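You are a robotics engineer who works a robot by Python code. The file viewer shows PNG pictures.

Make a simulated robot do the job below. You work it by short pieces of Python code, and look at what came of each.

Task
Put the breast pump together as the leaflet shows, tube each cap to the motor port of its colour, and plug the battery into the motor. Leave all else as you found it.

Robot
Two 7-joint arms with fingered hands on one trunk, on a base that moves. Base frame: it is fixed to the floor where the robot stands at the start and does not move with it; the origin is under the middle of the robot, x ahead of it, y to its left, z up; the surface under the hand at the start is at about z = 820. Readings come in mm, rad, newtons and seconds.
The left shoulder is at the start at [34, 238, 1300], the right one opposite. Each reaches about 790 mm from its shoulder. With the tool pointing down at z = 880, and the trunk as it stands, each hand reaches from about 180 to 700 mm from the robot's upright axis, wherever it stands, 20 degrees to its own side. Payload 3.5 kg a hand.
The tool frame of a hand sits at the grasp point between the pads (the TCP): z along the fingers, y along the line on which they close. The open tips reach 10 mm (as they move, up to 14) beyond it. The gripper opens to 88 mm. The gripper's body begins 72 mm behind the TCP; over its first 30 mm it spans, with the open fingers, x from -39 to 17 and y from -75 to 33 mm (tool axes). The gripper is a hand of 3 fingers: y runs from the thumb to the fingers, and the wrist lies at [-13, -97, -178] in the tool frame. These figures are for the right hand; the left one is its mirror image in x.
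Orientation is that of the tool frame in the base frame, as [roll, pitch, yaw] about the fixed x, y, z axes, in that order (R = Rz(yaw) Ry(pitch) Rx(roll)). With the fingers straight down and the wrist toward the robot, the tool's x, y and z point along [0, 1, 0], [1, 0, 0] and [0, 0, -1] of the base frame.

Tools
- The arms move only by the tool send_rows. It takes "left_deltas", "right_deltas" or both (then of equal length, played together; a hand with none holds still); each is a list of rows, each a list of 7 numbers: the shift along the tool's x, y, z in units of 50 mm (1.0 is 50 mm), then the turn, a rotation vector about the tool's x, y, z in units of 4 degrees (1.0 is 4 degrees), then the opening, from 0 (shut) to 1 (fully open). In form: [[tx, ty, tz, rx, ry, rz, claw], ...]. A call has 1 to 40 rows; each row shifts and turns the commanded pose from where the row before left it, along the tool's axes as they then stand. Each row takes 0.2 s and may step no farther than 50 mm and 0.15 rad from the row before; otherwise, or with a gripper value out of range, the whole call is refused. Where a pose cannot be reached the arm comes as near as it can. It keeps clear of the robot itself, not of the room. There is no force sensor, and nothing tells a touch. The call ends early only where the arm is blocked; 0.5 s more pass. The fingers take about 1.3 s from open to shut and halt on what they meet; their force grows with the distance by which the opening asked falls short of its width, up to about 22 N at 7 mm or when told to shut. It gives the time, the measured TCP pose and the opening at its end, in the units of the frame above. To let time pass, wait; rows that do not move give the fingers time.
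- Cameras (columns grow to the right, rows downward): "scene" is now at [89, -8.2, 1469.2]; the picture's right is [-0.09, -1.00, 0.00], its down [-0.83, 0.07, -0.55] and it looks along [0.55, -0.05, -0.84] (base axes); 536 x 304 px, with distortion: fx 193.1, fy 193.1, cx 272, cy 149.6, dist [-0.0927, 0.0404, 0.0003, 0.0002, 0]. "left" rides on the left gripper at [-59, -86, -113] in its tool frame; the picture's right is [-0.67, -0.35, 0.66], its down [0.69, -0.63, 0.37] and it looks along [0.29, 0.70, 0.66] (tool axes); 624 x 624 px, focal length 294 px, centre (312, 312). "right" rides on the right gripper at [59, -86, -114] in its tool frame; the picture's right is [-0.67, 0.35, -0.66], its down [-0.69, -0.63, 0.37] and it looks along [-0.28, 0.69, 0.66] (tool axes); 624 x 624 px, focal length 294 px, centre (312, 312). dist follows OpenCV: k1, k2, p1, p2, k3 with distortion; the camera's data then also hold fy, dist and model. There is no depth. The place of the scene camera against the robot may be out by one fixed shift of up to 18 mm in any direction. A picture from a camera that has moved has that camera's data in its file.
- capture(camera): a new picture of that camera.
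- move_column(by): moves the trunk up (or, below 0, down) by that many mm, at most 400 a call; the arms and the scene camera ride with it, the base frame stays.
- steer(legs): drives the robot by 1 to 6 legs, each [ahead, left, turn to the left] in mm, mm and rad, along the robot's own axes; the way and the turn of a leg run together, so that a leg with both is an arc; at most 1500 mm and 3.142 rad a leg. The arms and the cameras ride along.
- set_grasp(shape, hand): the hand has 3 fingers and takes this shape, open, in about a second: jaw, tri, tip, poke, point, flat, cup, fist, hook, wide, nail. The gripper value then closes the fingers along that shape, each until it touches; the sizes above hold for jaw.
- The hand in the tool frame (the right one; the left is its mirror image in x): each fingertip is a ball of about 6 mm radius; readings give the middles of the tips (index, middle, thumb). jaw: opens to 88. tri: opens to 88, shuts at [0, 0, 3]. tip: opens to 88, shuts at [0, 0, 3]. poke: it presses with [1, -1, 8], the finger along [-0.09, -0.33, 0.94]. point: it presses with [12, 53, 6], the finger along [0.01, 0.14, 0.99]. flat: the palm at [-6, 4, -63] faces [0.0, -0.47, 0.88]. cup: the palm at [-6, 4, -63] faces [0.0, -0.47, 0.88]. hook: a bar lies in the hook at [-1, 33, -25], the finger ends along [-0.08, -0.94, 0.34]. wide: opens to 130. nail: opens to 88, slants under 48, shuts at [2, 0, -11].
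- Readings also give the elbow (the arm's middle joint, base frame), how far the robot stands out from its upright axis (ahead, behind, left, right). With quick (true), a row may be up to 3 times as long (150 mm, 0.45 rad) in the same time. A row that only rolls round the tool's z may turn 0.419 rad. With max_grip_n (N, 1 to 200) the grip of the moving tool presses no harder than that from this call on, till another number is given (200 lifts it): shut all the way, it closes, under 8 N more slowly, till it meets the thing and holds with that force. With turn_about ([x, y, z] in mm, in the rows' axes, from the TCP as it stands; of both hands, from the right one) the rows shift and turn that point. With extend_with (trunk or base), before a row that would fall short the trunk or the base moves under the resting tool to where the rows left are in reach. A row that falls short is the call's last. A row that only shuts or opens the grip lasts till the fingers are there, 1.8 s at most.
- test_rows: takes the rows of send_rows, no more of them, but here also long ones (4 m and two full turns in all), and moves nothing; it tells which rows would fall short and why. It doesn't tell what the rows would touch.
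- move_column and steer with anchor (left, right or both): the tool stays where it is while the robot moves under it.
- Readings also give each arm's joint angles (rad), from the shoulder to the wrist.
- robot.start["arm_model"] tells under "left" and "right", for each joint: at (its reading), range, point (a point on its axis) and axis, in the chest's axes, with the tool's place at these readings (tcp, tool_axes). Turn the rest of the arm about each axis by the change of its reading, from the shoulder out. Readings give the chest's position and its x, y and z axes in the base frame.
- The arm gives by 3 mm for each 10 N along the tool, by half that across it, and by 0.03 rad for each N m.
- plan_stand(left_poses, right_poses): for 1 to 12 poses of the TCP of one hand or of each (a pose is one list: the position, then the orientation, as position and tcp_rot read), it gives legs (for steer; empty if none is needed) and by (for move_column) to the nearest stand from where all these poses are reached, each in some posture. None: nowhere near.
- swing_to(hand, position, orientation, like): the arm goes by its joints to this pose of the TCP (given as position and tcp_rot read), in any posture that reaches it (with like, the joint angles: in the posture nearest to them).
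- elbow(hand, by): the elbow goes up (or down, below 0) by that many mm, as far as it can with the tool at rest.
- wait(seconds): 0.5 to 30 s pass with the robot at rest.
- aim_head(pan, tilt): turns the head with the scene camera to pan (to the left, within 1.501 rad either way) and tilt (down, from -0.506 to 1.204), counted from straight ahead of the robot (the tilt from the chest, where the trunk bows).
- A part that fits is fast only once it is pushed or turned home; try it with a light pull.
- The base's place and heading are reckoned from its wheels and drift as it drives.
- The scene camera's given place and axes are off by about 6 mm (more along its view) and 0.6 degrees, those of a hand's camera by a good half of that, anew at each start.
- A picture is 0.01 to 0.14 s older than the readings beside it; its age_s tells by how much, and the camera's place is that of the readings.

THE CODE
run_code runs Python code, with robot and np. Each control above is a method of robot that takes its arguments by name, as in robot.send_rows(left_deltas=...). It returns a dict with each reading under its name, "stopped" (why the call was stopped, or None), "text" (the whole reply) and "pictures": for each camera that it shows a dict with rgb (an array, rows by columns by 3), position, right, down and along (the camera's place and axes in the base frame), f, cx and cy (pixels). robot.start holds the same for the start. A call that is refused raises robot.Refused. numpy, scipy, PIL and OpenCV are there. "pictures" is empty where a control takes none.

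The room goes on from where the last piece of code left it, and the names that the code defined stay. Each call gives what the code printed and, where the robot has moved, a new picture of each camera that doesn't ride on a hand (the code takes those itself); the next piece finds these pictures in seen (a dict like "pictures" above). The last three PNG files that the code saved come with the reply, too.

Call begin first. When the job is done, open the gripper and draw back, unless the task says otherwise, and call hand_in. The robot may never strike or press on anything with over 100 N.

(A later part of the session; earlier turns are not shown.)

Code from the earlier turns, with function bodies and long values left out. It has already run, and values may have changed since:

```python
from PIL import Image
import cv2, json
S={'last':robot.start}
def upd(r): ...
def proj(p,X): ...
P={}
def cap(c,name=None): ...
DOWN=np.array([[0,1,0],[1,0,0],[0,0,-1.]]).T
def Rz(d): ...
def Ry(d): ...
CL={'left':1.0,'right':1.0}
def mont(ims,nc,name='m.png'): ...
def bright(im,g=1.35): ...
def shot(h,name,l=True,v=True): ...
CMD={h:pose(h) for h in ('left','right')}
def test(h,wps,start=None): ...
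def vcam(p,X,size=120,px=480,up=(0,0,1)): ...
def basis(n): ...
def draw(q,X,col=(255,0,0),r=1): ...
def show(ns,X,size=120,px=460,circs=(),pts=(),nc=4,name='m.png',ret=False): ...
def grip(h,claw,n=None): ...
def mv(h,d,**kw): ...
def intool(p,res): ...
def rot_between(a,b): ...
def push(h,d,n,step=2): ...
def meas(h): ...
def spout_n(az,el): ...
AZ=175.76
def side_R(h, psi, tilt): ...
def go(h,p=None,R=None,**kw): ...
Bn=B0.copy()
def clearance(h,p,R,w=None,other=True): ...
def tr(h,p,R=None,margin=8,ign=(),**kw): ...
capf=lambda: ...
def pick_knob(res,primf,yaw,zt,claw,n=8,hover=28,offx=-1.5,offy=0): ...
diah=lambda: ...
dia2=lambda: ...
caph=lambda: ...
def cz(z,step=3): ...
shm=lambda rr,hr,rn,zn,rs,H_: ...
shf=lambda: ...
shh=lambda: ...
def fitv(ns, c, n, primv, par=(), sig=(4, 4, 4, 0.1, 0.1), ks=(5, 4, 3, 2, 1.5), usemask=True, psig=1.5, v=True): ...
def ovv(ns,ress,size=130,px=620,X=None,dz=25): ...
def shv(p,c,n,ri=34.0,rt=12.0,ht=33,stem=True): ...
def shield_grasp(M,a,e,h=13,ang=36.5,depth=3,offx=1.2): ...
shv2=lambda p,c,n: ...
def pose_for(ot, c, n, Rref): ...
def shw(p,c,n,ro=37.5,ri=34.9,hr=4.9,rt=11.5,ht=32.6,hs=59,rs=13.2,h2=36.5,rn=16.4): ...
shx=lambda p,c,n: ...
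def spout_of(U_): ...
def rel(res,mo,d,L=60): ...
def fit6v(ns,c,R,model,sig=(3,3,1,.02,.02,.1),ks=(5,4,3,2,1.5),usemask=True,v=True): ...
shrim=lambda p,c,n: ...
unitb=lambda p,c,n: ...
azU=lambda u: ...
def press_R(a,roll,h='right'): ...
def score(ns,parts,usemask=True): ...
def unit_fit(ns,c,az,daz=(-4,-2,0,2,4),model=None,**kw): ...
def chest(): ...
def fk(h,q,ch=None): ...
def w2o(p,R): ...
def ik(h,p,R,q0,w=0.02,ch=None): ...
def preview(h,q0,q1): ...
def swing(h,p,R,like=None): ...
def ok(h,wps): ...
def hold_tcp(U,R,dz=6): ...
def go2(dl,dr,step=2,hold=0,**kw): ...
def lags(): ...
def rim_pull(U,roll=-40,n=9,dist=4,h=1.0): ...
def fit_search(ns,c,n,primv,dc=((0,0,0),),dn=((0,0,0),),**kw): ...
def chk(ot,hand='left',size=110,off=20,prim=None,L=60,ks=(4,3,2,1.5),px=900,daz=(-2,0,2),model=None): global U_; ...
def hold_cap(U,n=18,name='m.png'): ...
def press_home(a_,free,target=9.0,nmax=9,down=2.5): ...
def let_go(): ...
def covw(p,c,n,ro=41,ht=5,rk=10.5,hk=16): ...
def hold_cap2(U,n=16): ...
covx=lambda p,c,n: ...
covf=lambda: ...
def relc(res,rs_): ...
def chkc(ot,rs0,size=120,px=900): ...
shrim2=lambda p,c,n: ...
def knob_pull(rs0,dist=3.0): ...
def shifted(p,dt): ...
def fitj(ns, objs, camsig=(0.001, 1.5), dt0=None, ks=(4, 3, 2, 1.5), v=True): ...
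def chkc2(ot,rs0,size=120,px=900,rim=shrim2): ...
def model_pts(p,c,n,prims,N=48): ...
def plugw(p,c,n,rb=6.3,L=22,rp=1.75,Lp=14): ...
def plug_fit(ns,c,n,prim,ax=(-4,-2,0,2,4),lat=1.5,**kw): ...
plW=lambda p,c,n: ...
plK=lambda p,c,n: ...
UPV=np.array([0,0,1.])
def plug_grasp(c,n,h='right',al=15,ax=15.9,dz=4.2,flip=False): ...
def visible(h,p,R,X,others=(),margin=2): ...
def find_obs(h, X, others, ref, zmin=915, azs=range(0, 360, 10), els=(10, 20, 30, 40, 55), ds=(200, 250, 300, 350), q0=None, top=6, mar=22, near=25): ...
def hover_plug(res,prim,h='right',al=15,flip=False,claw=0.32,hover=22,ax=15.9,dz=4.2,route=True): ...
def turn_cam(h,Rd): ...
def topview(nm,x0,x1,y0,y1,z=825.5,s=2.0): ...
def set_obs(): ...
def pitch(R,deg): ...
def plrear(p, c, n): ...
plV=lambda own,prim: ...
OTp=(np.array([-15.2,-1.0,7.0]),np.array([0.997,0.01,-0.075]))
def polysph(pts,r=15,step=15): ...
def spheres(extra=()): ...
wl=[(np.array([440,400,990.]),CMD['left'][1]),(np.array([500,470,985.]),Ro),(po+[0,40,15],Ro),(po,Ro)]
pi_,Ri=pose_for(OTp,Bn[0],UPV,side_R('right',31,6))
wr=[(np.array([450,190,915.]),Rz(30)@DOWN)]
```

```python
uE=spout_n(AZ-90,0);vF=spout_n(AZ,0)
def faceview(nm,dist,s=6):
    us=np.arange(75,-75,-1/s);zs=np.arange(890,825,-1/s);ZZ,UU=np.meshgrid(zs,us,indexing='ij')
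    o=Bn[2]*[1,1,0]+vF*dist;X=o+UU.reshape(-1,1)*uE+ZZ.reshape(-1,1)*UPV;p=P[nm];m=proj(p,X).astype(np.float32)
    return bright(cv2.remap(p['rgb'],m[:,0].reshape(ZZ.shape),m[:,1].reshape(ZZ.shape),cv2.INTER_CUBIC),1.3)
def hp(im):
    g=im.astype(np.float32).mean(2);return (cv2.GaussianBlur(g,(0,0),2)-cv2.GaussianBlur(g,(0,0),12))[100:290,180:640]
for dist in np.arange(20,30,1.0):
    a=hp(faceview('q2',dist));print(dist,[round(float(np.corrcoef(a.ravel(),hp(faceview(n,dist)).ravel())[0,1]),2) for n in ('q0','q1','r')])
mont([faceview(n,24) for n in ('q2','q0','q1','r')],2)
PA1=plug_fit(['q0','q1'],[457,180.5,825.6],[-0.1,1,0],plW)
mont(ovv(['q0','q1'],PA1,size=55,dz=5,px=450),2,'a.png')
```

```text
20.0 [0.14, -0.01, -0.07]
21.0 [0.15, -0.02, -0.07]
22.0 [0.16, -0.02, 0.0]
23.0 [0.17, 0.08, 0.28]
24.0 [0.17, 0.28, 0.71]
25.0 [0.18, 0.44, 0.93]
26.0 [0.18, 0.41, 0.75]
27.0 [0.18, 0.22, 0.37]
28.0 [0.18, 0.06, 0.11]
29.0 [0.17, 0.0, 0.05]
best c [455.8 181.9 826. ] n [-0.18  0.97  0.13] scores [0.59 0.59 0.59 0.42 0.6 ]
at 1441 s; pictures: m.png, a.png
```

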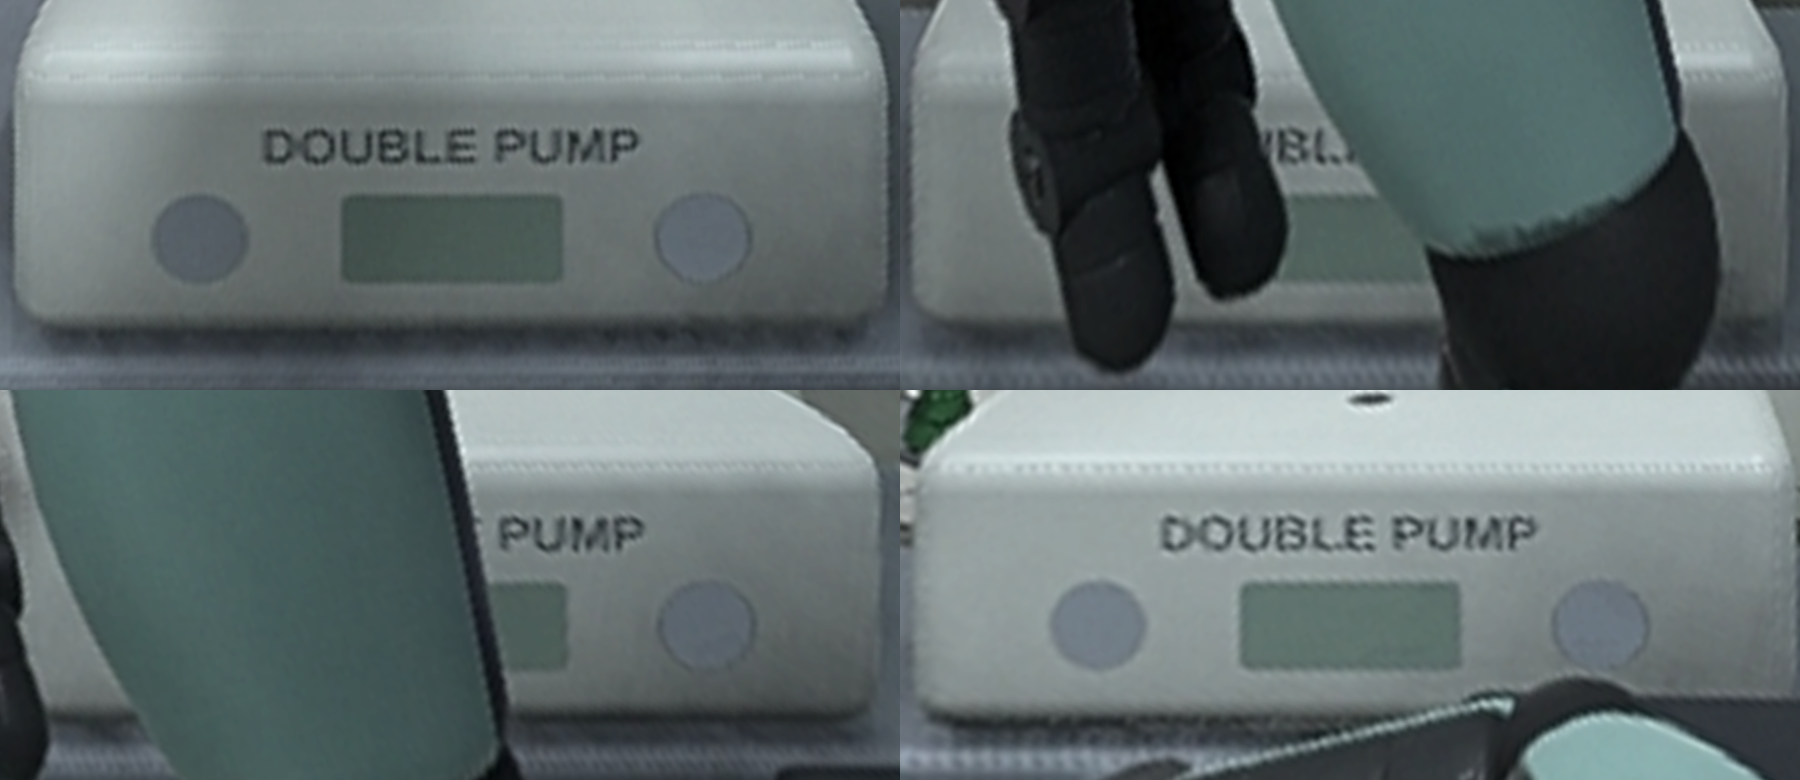

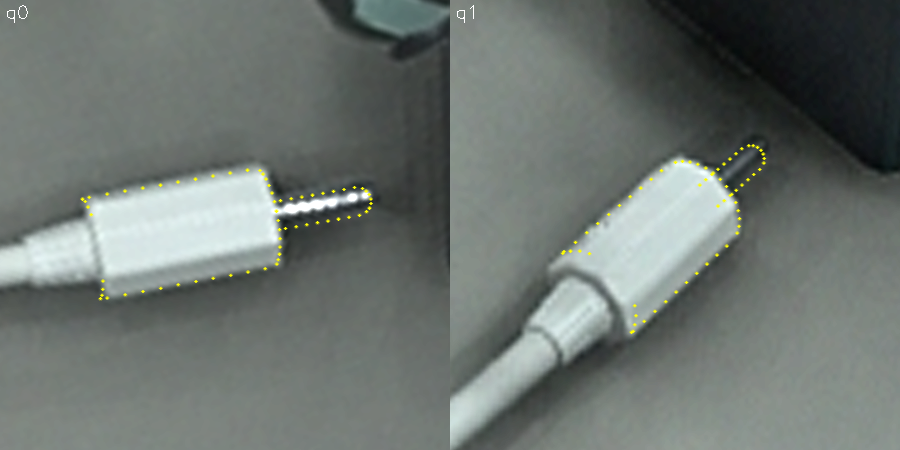

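```python
def table_plug(ns,c,n,prim,z=825.6,usemask=True):
    n=np.array([n[0],n[1],0.]);n/=np.linalg.norm(n);a=np.cross(UPV,n);c=np.array([c[0],c[1],z])
    cand=[(c+n*i+a*j,Rz(k)@n) for i in np.arange(-4,4.1,1) for j in np.arange(-3,3.1,1.) for k in (-6,0,6)]
    sc=[score(ns,[(x,m,lambda p,x=x,m=m:prim(p,x,m))],usemask) for x,m in cand];o=[]
    for i in np.argsort(sc)[::-1][:4]:
        x,m=cand[i];b0=basis(m)[0];sg=(2,2,.3)+((.08,.005) if abs(b0[2])<.5 else (.005,.08))
        o.append(fitv(ns,x,m,prim,sig=sg,ks=(2,1.5,1.5),v=False,usemask=usemask))
    s2=[score(ns,[u],usemask) for u in o];u=o[int(np.argmax(s2))];print('plug',np.round(u[0],1),np.round(u[1],3),np.round(s2,2));return u
print(basis(np.array([0,1,0.])))
PA1=table_plug(['q0','q1'],[456.6,181],[-0.11,1,0],plW)
def ridge(h,u,gam=40,al=10,ax=15.9,r=7.5):
    # returns the edge point E (rounded), push direction w, tool orientation; u = place along the edge from the power port
    w=-vF*np.sin(np.radians(gam))-UPV*np.cos(np.radians(gam));cen=Bn[2]*[1,1,0]+vF*(25.1-r)+uE*u+UPV*(881.4-r)
    n=uE if h=='right' else -uE;ca,sa=np.cos(np.radians(al)),np.sin(np.radians(al))
    x=(n*ca+w*sa)*(1 if h=='right' else -1);z=-n*sa+w*ca
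    return cen-w*r,w,np.c_[x,np.cross(z,x),z]
pg,Rg=plug_grasp(PA1[0],PA1[1],al=8,dz=3)
E_,w_,Re=ridge('right',25)
pe=E_-w_*6-Re@np.array([-2,0,2.3])
print(pe,{k:round(v) for k,v in clearance('right',pe,Re,w=8).items()})
OTd=(np.array([-15.4,-0.8,4.7]),np.array([np.cos(.17),0,-np.sin(.17)]))
pi_,Ri=pose_for(OTd,Bn[0],UPV,side_R('right',31,10))
ok('right',[(pg+[0,0,55],Rg),(pg,Rg),(pg+[5,5,45],Rg),(pe-w_*25,Re),(pe,Re),(pe-w_*25,Re),(np.array([520,150,935.]),Ri),(pi_+[0,0,30],Ri),(pi_-[0,0,4],Ri)])
```

```text
(array([ 0.,  0., -1.]), array([-1.,  0.,  0.]), array([0., 1., 0.]))
plug [456.7 181.4 826.1] [-0.18  0.98  0.  ] [0.56 0.56 0.58 0.57]
[540.87 198.37 885.71] {'g': 135, 'p': 67, 'motor': 2, 'blue': 147, 'batt': 50, 'table': 48, 'wall': 592, 'leaf': 120, 'back': 298, 'other': 126}
13 rows: every row is in reach
at 1441 s; pictures: scene
```

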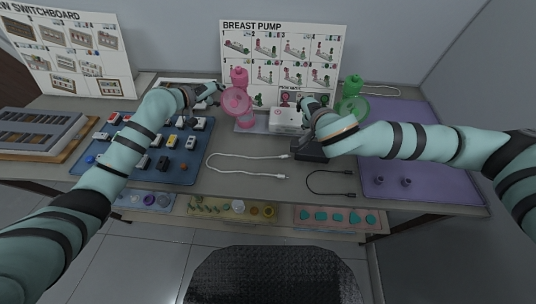

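```python
def lower_on_plug(h,res,prim,al=8,zc=825.6,ax=15.9,route=True,flip=False):
    c=np.array([res[0][0],res[0][1],zc]);pg,Rg=plug_grasp(c,res[1],h,al=al,dz=4.4,ax=ax,flip=flip)
    if route: tr(h,pg+[0,0,55],Rg,claw=0.32,q=True,margin=3)
    go(h,pg+[0,0,26],Rg,claw=0.32,step=20,q=True)
    p=shot(h,'a',v=False);r=table_plug(['a'],c,res[1],prim,z=zc)
    c=np.array([r[0][0],r[0][1],zc]);nn=r[1]+np.array([res[1][0],res[1][1],0]);pg,Rg=plug_grasp(c,nn,h,al=al,dz=4.4,ax=ax,flip=flip)
    e=p['best'][0]-CMD[h][0];dv=p['best'][0]-meas(h)
    go(h,pg+[0,0,5]-e,Rg,step=10,q=True)
    e=meas(h)+dv-CMD[h][0]
    go(h,pg+[0,0,-1.8]-e,Rg,step=2.5,q=True)
    m=meas(h)+dv;print('tcp-target',np.round(m-pg,1),'lag',np.round(m-CMD[h][0]-e,1))
    shot(h,'b0',v=False)
    return r,pg,Rg
r,pg,Rg=lower_on_plug('right',PA1,plW)
mont(ovv(['a','b0'],r,size=70,dz=10),2)
```

```text
plug [456.3 181.8 825.6] [-0.13  0.99  0.  ] [0.42 0.41 0.42 0.41]
tcp-target [ 2.  -0.7 -1. ] lag [ 2.  -0.7  0.8]
at 1444 s; pictures: scene, m.png
```

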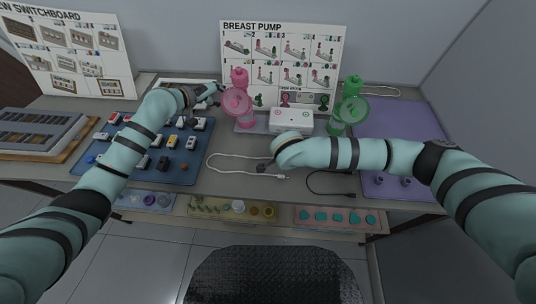

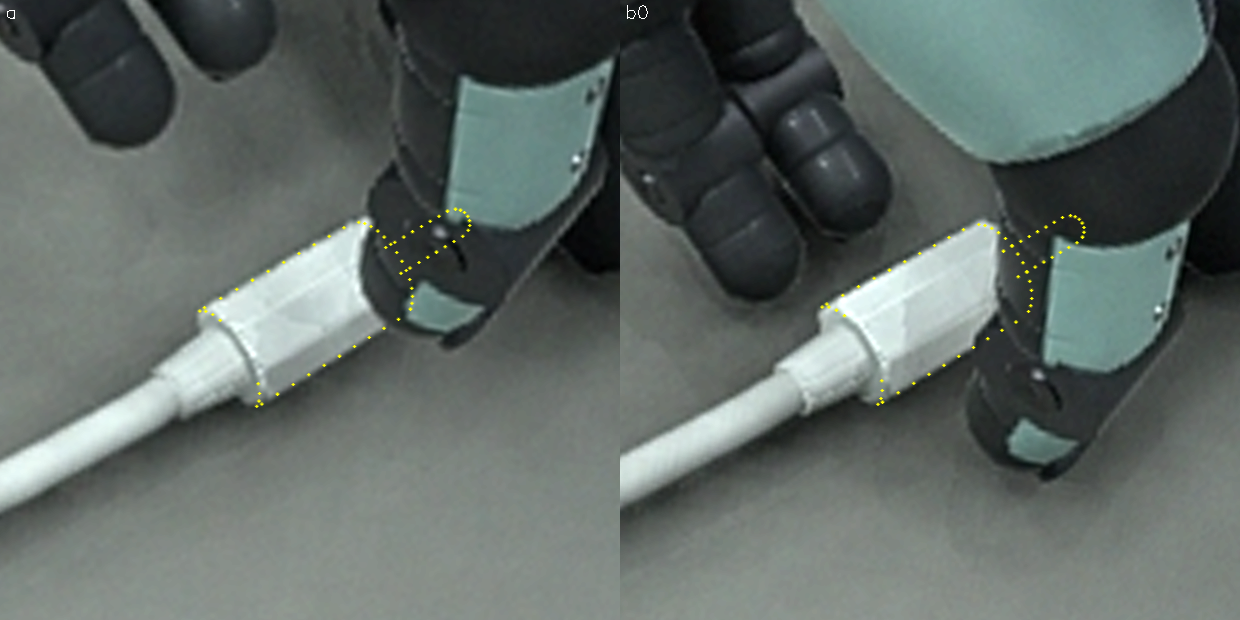

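```python
mv('right',[0,0,-0.6],q=True)
grip('right',0,10)
shot('right','b1',v=False)
t,R=P['b1']['best'];ft=np.array(S['last']['right_fingertips']);cy=((ft[0,1]+ft[1,1])/2+ft[2,1])/2
OTp=intool(P['b1'],(np.array([r[0][0],r[0][1],825.7]),np.array([r[1][0],r[1][1],0])));OTp[0][1]=cy;OTp[1][1]=0;print(OTp)
def alive(h='right'):
    if S['last'][h+'_width']<3.5: raise RuntimeError('lost')
mv('right',[0,0,14],step=8,q=True);alive()
pe=E_-w_*6-Re@np.array([-2,cy,2.3])
go('right',pg+[25,8,50],rot_between(Rg[:,2],Rg[:,2]+Re[:,2])@Rg,step=40,rstep=7,q=True);alive()
go('right',pe-w_*11+[0,0,3],Re,step=30,rstep=7,q=True);alive()
shot('right','r',v=False);shot('left','l',v=False);print(S['last']['clock'],S['last']['right_fingertips'],P['r']['best'][0]-pe)
def inhand_ims(nms,ot,own='right',prim=None,size=50,px=600,ref='r'):
    ims=[]
    for nm in nms:
        t,R=P[nm if P[nm]['hand']==own else ref]['best'];c0,n0=t+R@ot[0],R@ot[1]
        q=vcam(P[nm],t+R@np.array([-2. if own=='right' else 2.,0,3]),size,px,up=-R[:,2] if P[nm]['hand']==own else (0,0,1))
        draw(q,model_pts(P[nm],c0,n0,plV(own,prim or plW)(P[nm],c0,n0),N=30)[0],(255,255,0));cv2.putText(q['rgb'],nm,(5,18),0,0.6,(255,255,255),1);ims.append(q['rgb'])
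    return ims
mont(inhand_ims(['b1','r','l'],OTp,size=60,px=620),3)
```

```text
grip right 6.8 [[4.5, 8.1, 3.6], [-8.8, 10.2, 2.9], [-0.9, -12.8, 2.7]] None
(array([-14.32,  -1.83,   7.53]), array([ 0.99,  0.  , -0.14]))
Traceback (most recent call last):
  File "code210", line 10, in <module>
    go('right',pg+[25,8,50],rot_between(Rg[:,2],Rg[:,2]+Re[:,2])@Rg,step=40,rstep=7,q=True);alive()
                                                                                            ~~~~~^^
  File "code210", line 7, in alive
    if S['last'][h+'_width']<3.5: raise RuntimeError('lost')
                                  ^^^^^^^^^^^^^^^^^^^^^^^^^^
RuntimeError: lost
at 1449 s; pictures: scene
```

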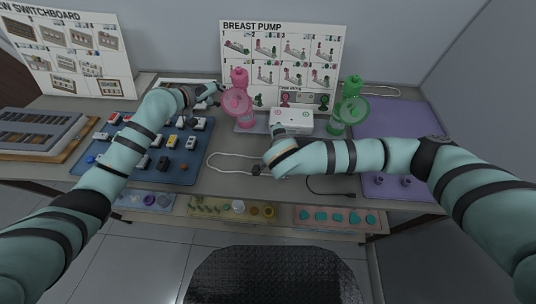

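```python
def inhand_ims(nms,ot,own='right',prim=None,size=50,px=600,ref='r'):
    ims=[]
    for nm in nms:
        t,R=P[nm if P[nm]['hand']==own else ref]['best'];c0,n0=t+R@ot[0],R@ot[1]
        q=vcam(P[nm],t+R@np.array([-2. if own=='right' else 2.,0,3]),size,px,up=-R[:,2] if P[nm]['hand']==own else (0,0,1))
        draw(q,model_pts(P[nm],c0,n0,plV(own,prim or plW)(P[nm],c0,n0),N=30)[0],(255,255,0));cv2.putText(q['rgb'],nm,(5,18),0,0.6,(255,255,255),1);ims.append(q['rgb'])
    return ims
shot('right','q0',v=False);print(S['last']['right_fingertips'],P['b1']['best'][0],P['b0']['best'][0],pg)
mont(inhand_ims(['b0','b1'],OTp,size=50,px=620)+show(['q0'],[465,200,826],size=90,px=620,ret=True),3)
```

```text
[[6.3, 2.3, 2.9], [-9.0, 2.7, 2.0], [-1.0, -2.4, 1.9]] [456.92 197.33 831.18] [454.74 197.   829.99] [453.84 197.52 830.  ]
at 1451 s; pictures: m.png
```

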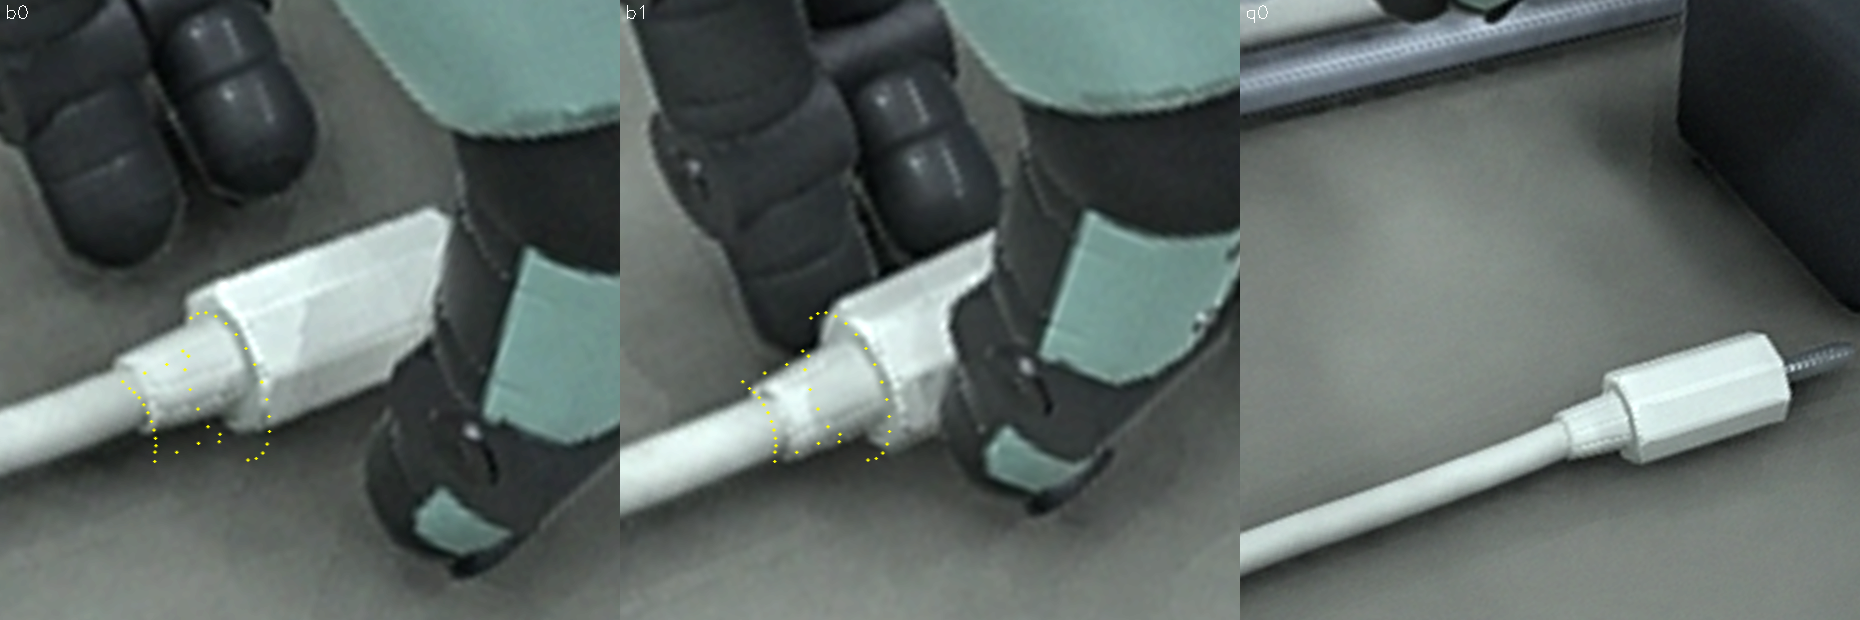

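```python
def shape(h,s):
    r=upd(robot.set_grasp(shape=s,hand=h));CL[h]=1.0;print(s,r[h+'_width'],r[h+'_fingertips'],r['stopped'])
tr('right',[470,230,930],Rz(0)@DOWN,q=True)
shape('right','nail')
ims=[]
for cl in (0.4,0.25,0.12):
    grip('right',cl,22);shot('right','r',l=False);shot('left','l',l=False)
    t,R=P['r']['best'];ims.append((vcam(P['r'],t+R@np.array([0,0,-15.]),110,450,up=-R[:,2])['rgb'],vcam(P['l'],t+R@np.array([0,0,-25.]),130,450)['rgb']))
mont([a for a,b in ims]+[b for a,b in ims],3)
```

```text
nail 79.7 [[0.7, 45.8, 3.4], [-6.8, -4.3, -37.8], [0.2, -47.1, 2.0]] None
grip right 35.0 [[0.7, 22.5, -11.8], [-6.4, -3.0, -39.8], [0.5, -24.3, -10.9]] None
grip right 21.3 [[2.3, 17.0, -10.0], [-6.4, -3.0, -39.8], [1.0, -16.9, -11.4]] None
grip right 10.8 [[1.5, 11.0, -11.0], [-6.4, -3.0, -39.8], [1.1, -12.2, -11.1]] None
at 1459 s; pictures: scene, m.png
```

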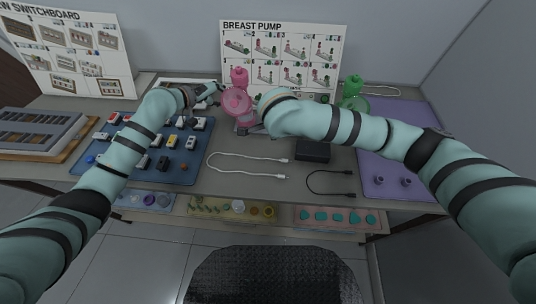

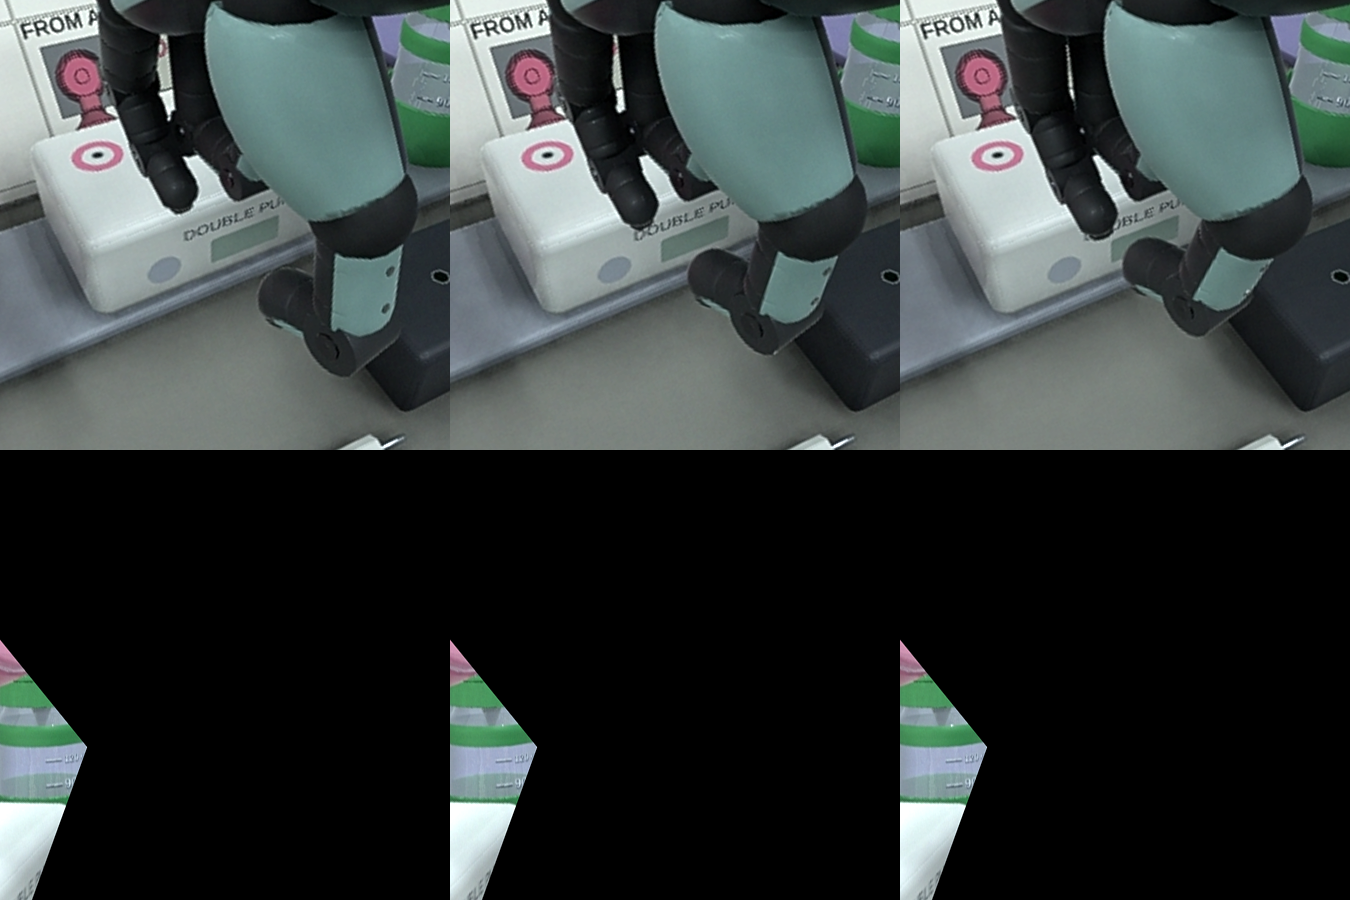

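```python
PA1=table_plug(['q0'],[463,186],[-0.15,1,0],plW)
def nail_grasp(c,n,h='right',al=0,ax=13,flip=False,tip=7.0,zt=819.7):
    _,R=plug_grasp(c,n,h,al=al,flip=flip);n=np.array([n[0],n[1],0.]);n/=np.linalg.norm(n)
    return np.array([c[0],c[1],zt+tip])+n*ax-R@np.array([1.3 if h=='right' else -1.3,0,-11.]),R
pg,Rg=nail_grasp(PA1[0],PA1[1])
X=PA1[0]+PA1[1]*10+[0,0,6]
OBSL=find_obs('left',X,[(pg,Rg),(pg+[0,0,70],Rg),CMD['right']],spout_n(185,0),zmin=860,azs=range(80,130,10),els=(12,20),ds=(200,250,300),top=4)
```

```text
plug [460.5 188.5 825.6] [-0.28  0.96  0.  ] [0.06 0.06 0.05 0.05]
1.42 (90, 20, 300, -30, 30, 0) [574. 397. 878.] gap 13 [ 0.6  0.5 -0.2  1.3  1.9 -1.1 -0.8] [210. 594. 980.]
1.4 (110, 20, 300, -70, -10, 0) [443. 339. 975.] gap 19 [ 0.3  0.3  0.   1.5  2.6 -1.5 -1. ] [131. 548. 921.]
1.33 (110, 20, 250, -50, 10, 30) [461. 290. 923.] gap 19 [ 0.3  0.4 -0.2  1.7  2.1 -1.2 -1.3] [146. 567. 933.]
1.32 (120, 20, 300, -70, -10, 0) [419. 334. 975.] gap 16 [ 0.1  0.2  0.   1.8  2.4 -1.3 -1.1] [ 74. 536. 906.]
at 1459 s; pictures: none, as the robot has not moved
```

```python
po,Ro=OBSL[1]
wl=[(np.array([560,450,985.]),CMD['left'][1]),(np.array([470,440,1000.]),Ro),(po+[-10,10,0],Ro)]
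if ok('left',wl):
    for w in wl: tr('left',*w,q=True,step=48,rstep=8)
tr('right',[475,215,880],Rz(10)@DOWN,claw=0.26,q=True)
shot('right','q1');shot('left','l')
mont([topview(n,360,520,130,330,s=4) for n in ('q0','q1')],2)
```

```text
4 rows: every row is in reach
loc 70 dt [-0.36 -0.27 -0.2 ] dr [ 0.   -0.03 -0.03] rms 0.025
loc 48 dt [-1.35 -0.47  1.  ] dr [ 0.06 -0.16 -0.02] rms 0.042
at 1465 s; pictures: scene, m.png
```

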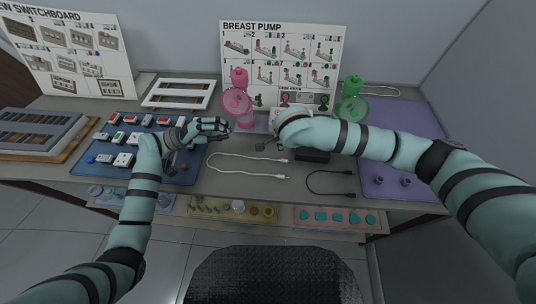

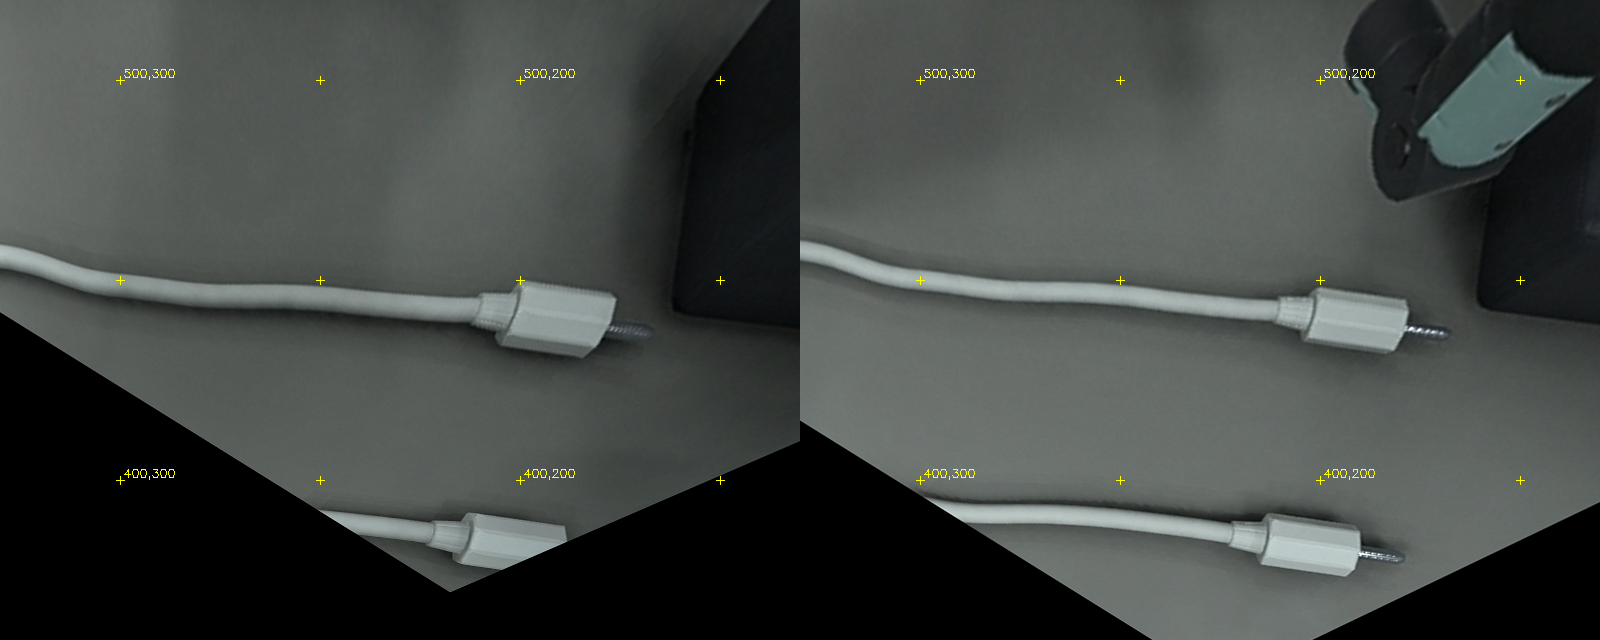

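```python
PA1=table_plug(['q0','q1'],[438.3,181],[0.12,1,0],plW)
PA2=table_plug(['q1'],[382.5,192],[0.15,1,0],plW)
pg,Rg=nail_grasp(PA1[0],PA1[1])
go('right',pg+[0,0,22],Rg,claw=0.28,step=20,q=True)
p=shot('right','a',v=False);dv=p['best'][0]-meas('right');e=p['best'][0]-CMD['right'][0];print(dv,e)
go('right',pg+[0,0,5]-e,Rg,step=10,q=True)
push('right',[0,0,-1],4,step=1.8);print(pg)
shot('right','b0',v=False);shot('left','l0',v=False)
X=PA1[0]+PA1[1]*12+[0,0,5]
mont(show(['b0','l0'],X,size=65,px=700,ret=True),2)
```

```text
plug [438.5 181.4 825.6] [ 0.15  0.99 -0.  ] [0.36 0.36 0.36 0.31]
plug [382.5 192.7 825.6] [0.16 0.99 0.  ] [0.55 0.35 0.41 0.31]
[ 0.57  0.34 -0.78] [-0.52  0.28 -2.09]
[440.3 192.3 819.6] lag -1.4 e [-0.4 -0.4 -1.4] w 24.9
[441.1 192.8 818.3] lag -0.9 e [ 0.4  0.1 -0.9] w 24.9
[441.9 191.7 815.2] lag -2.2 e [ 1.2 -1.  -2.2] w 24.9
[441.4 192.1 814.2] lag -1.4 e [ 0.7 -0.6 -1.4] w 25.3
[440.18 192.93 815.7 ]
at 1469 s; pictures: scene, m.png
```

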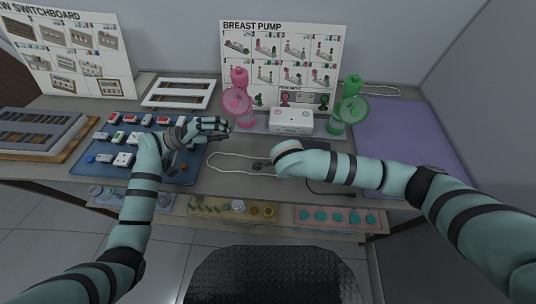

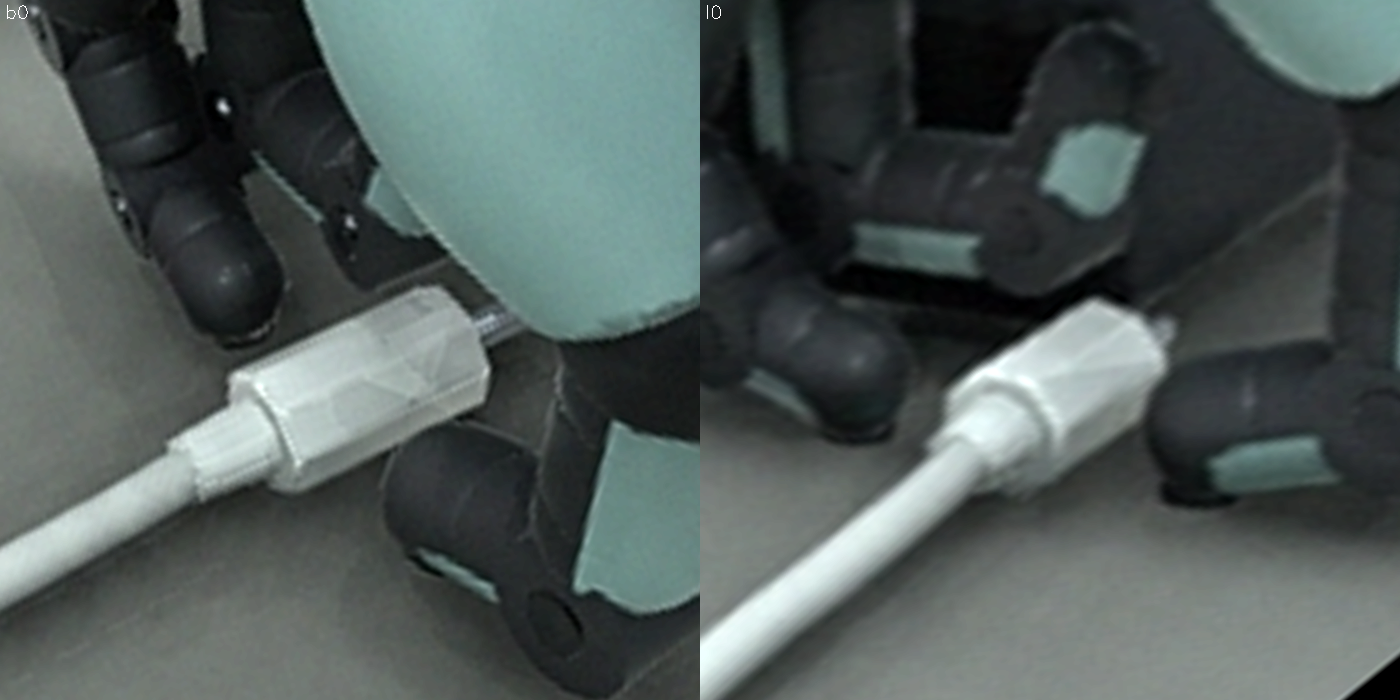

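```python
push('right',[0,0,-1],1,step=1.2)
grip('right',0,12)
shot('right','b1',v=False);shot('left','l1',v=False)
mv('right',[0,0,16],step=8,q=True)
shot('right','b2',v=False);shot('left','l2',v=False);print(S['last']['right_fingertips'])
R0_=CMD['right'][1];tipT=np.array([1.3,0,-11.])
def at_tip(p,R): return np.array(p,float)-R@tipT,R
go('right',*at_tip([440,205,868],pitch(R0_,30)),rstep=6,q=True)
shot('right','b3',v=False);shot('left','l3',v=False);print(S['last']['right_fingertips'])
ims=[];ims2=[]
for a,b in (('b1','l1'),('b2','l2'),('b3','l3')):
    t,R=P[a]['best'];X=t+R@tipT
    ims.append(vcam(P[a],X,60,600,up=-R[:,2])['rgb']);ims2+=show([b],X,size=70,px=600,ret=True)
mont(ims+ims2,3)
```

```text
[440.9 192.9 815.1] lag 0.7 e [0.2 0.3 0.7] w 25.4
grip right 9.0 [[3.0, 7.9, -11.1], [-6.2, -3.3, -45.6], [2.5, -12.1, -12.9]] None
[[3.0, 7.9, -11.1], [-7.4, -1.1, -49.1], [2.5, -12.1, -12.9]]
[[3.0, 7.9, -11.1], [-7.4, -1.1, -49.1], [2.5, -12.1, -12.9]]
at 1473 s; pictures: scene, m.png
```

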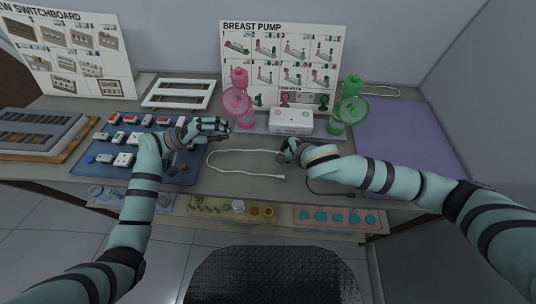

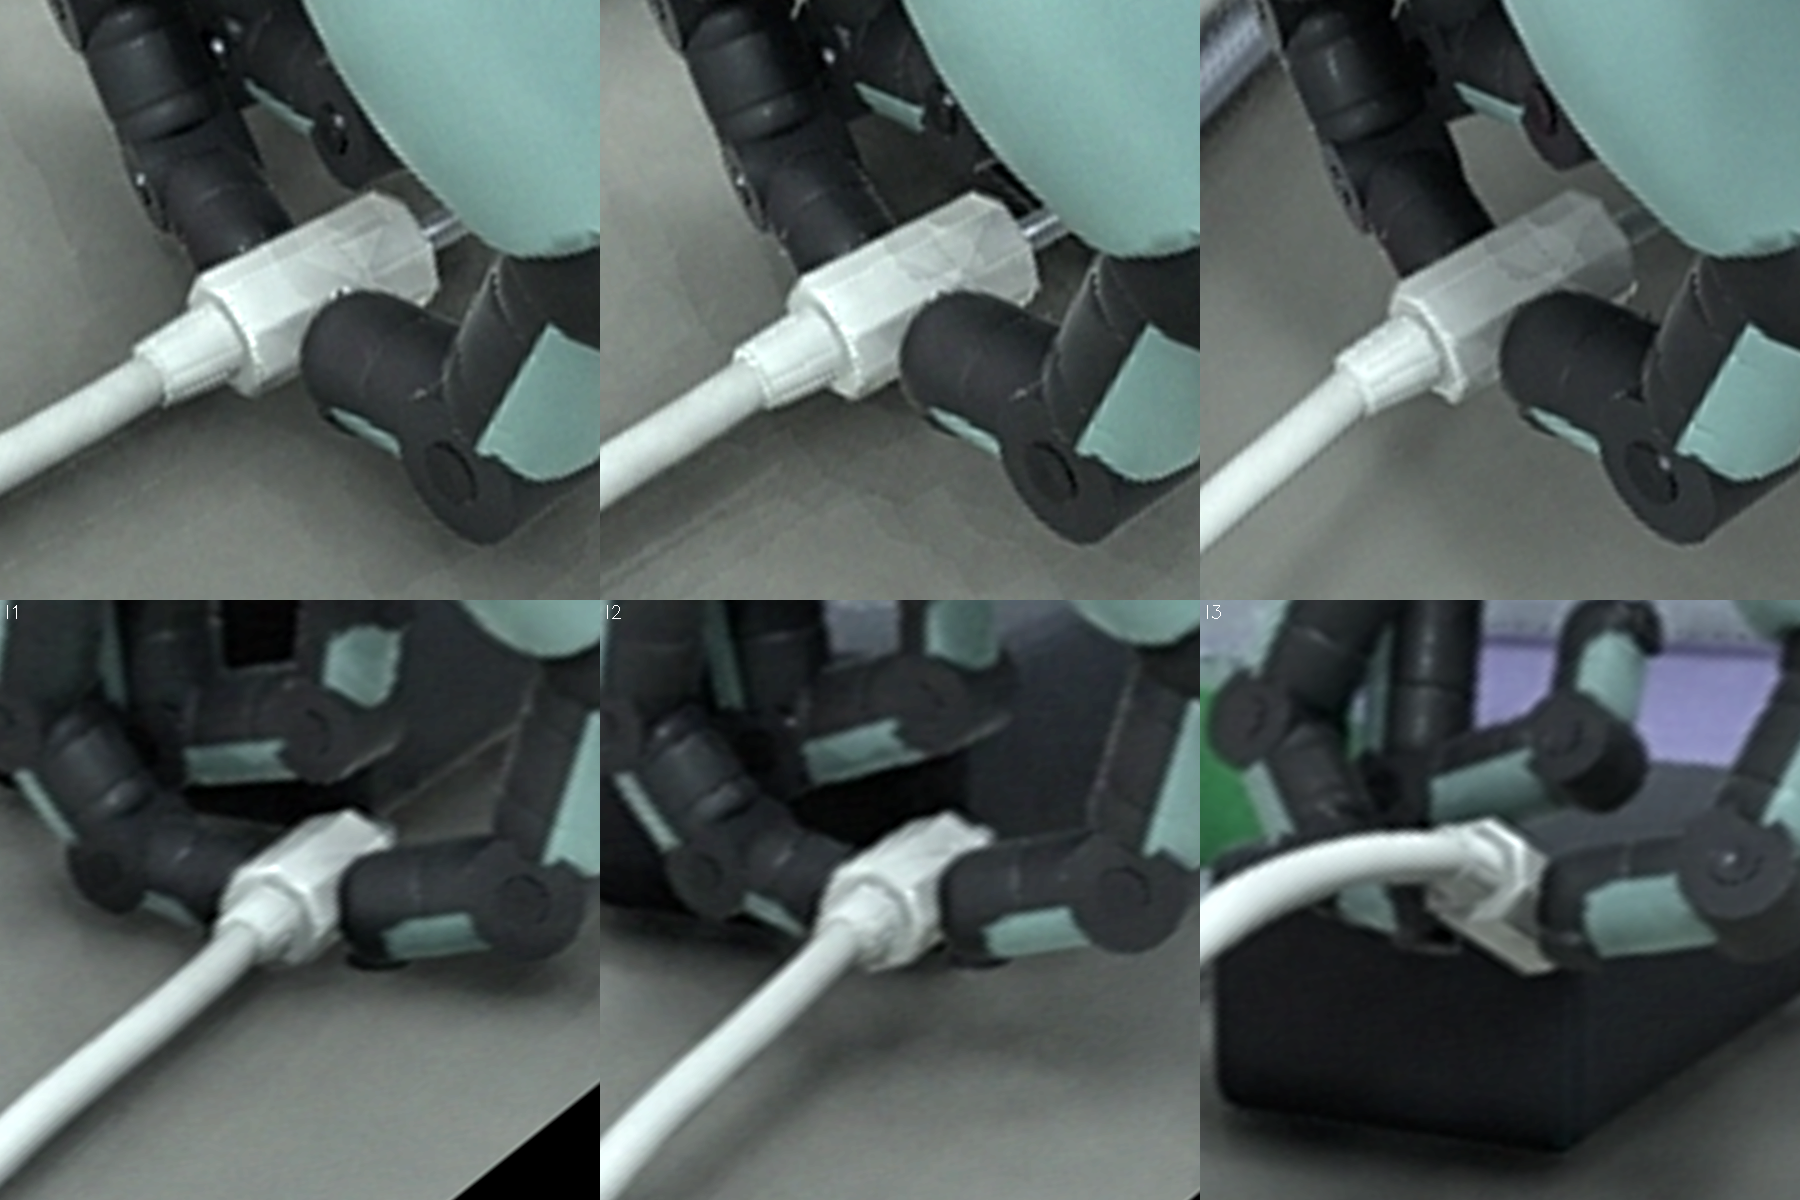

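```python
import time, inspect
l=shot('left','l');r=shot('right','r');sc_=cap('scene')
mont([l['rgb'],r['rgb']],2,'a.png')
Image.fromarray(cv2.resize(sc_['rgb'],None,fx=3,fy=3,interpolation=cv2.INTER_CUBIC)).save('b.png')
print(S['last']['text'])
print(plW(l,np.array([440,205,868.]),np.array([0,1,0.])))
```

```text
loc 48 dt [-1.44 -0.42  1.05] dr [ 0.05 -0.17 -0.02] rms 0.04
loc 81 dt [-0.96 -0.25 -0.89] dr [-0.08  0.04  0.  ] rms 0.024
clock: 1473.3
left_position: [430.2, 352.5, 974.1]
left_tcp_rot: [1.913, -0.001, 0.182]
left_width: 13.4
left_shape: jaw
left_fingertips: [[-5.6, 12.0, 3.8], [9.2, 12.6, 4.1], [-0.3, -13.2, 2.0]]
left_joint angles: [0.262, 0.257, 0.08, 1.583, 2.569, -1.613, -0.953]
left_elbow: [117.5, 545.0, 916.8]
right_position: [438.6, 212.0, 858.6]
right_tcp_rot: [-3.138, -0.525, 1.428]
right_width: 8.4
right_shape: nail
right_fingertips: [[3.0, 7.9, -11.1], [-7.4, -1.1, -49.1], [2.5, -12.1, -12.9]]
right_joint angles: [0.724, 0.651, -1.091, 2.002, 0.572, -1.351, 2.162]
right_elbow: [240.4, -147.7, 1006.5]
right joints allow a turn about the tool's z of: [1.222, -5.76]
trunk travel left (down, up): [-276.0, 179.0]
robot x, y, heading: [3.7, 228.9, 0.007]
stands out: [484.0, 233.0, 378.0, 442.0]
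chest position: [-2.2, 228.8, 1200.9]
chest axes: [[0.9961, 0.0086, -0.0878], [-0.0086, 1.0, -0.0002], [0.0878, 0.0009, 0.9961]]
head pan, tilt: [0.0, 0.902]
[('s', 1, 21, 6.15, 10), ('s', -12.25, -2.5, 1.75, 8), ('b', -12.25, 1.75), ('c', 0, 6.15, [(-70, 70)]), ('c', 22, 6.15, [(40, 80), (-80, -40)])]
at 1473 s; pictures: a.png, b.png
```

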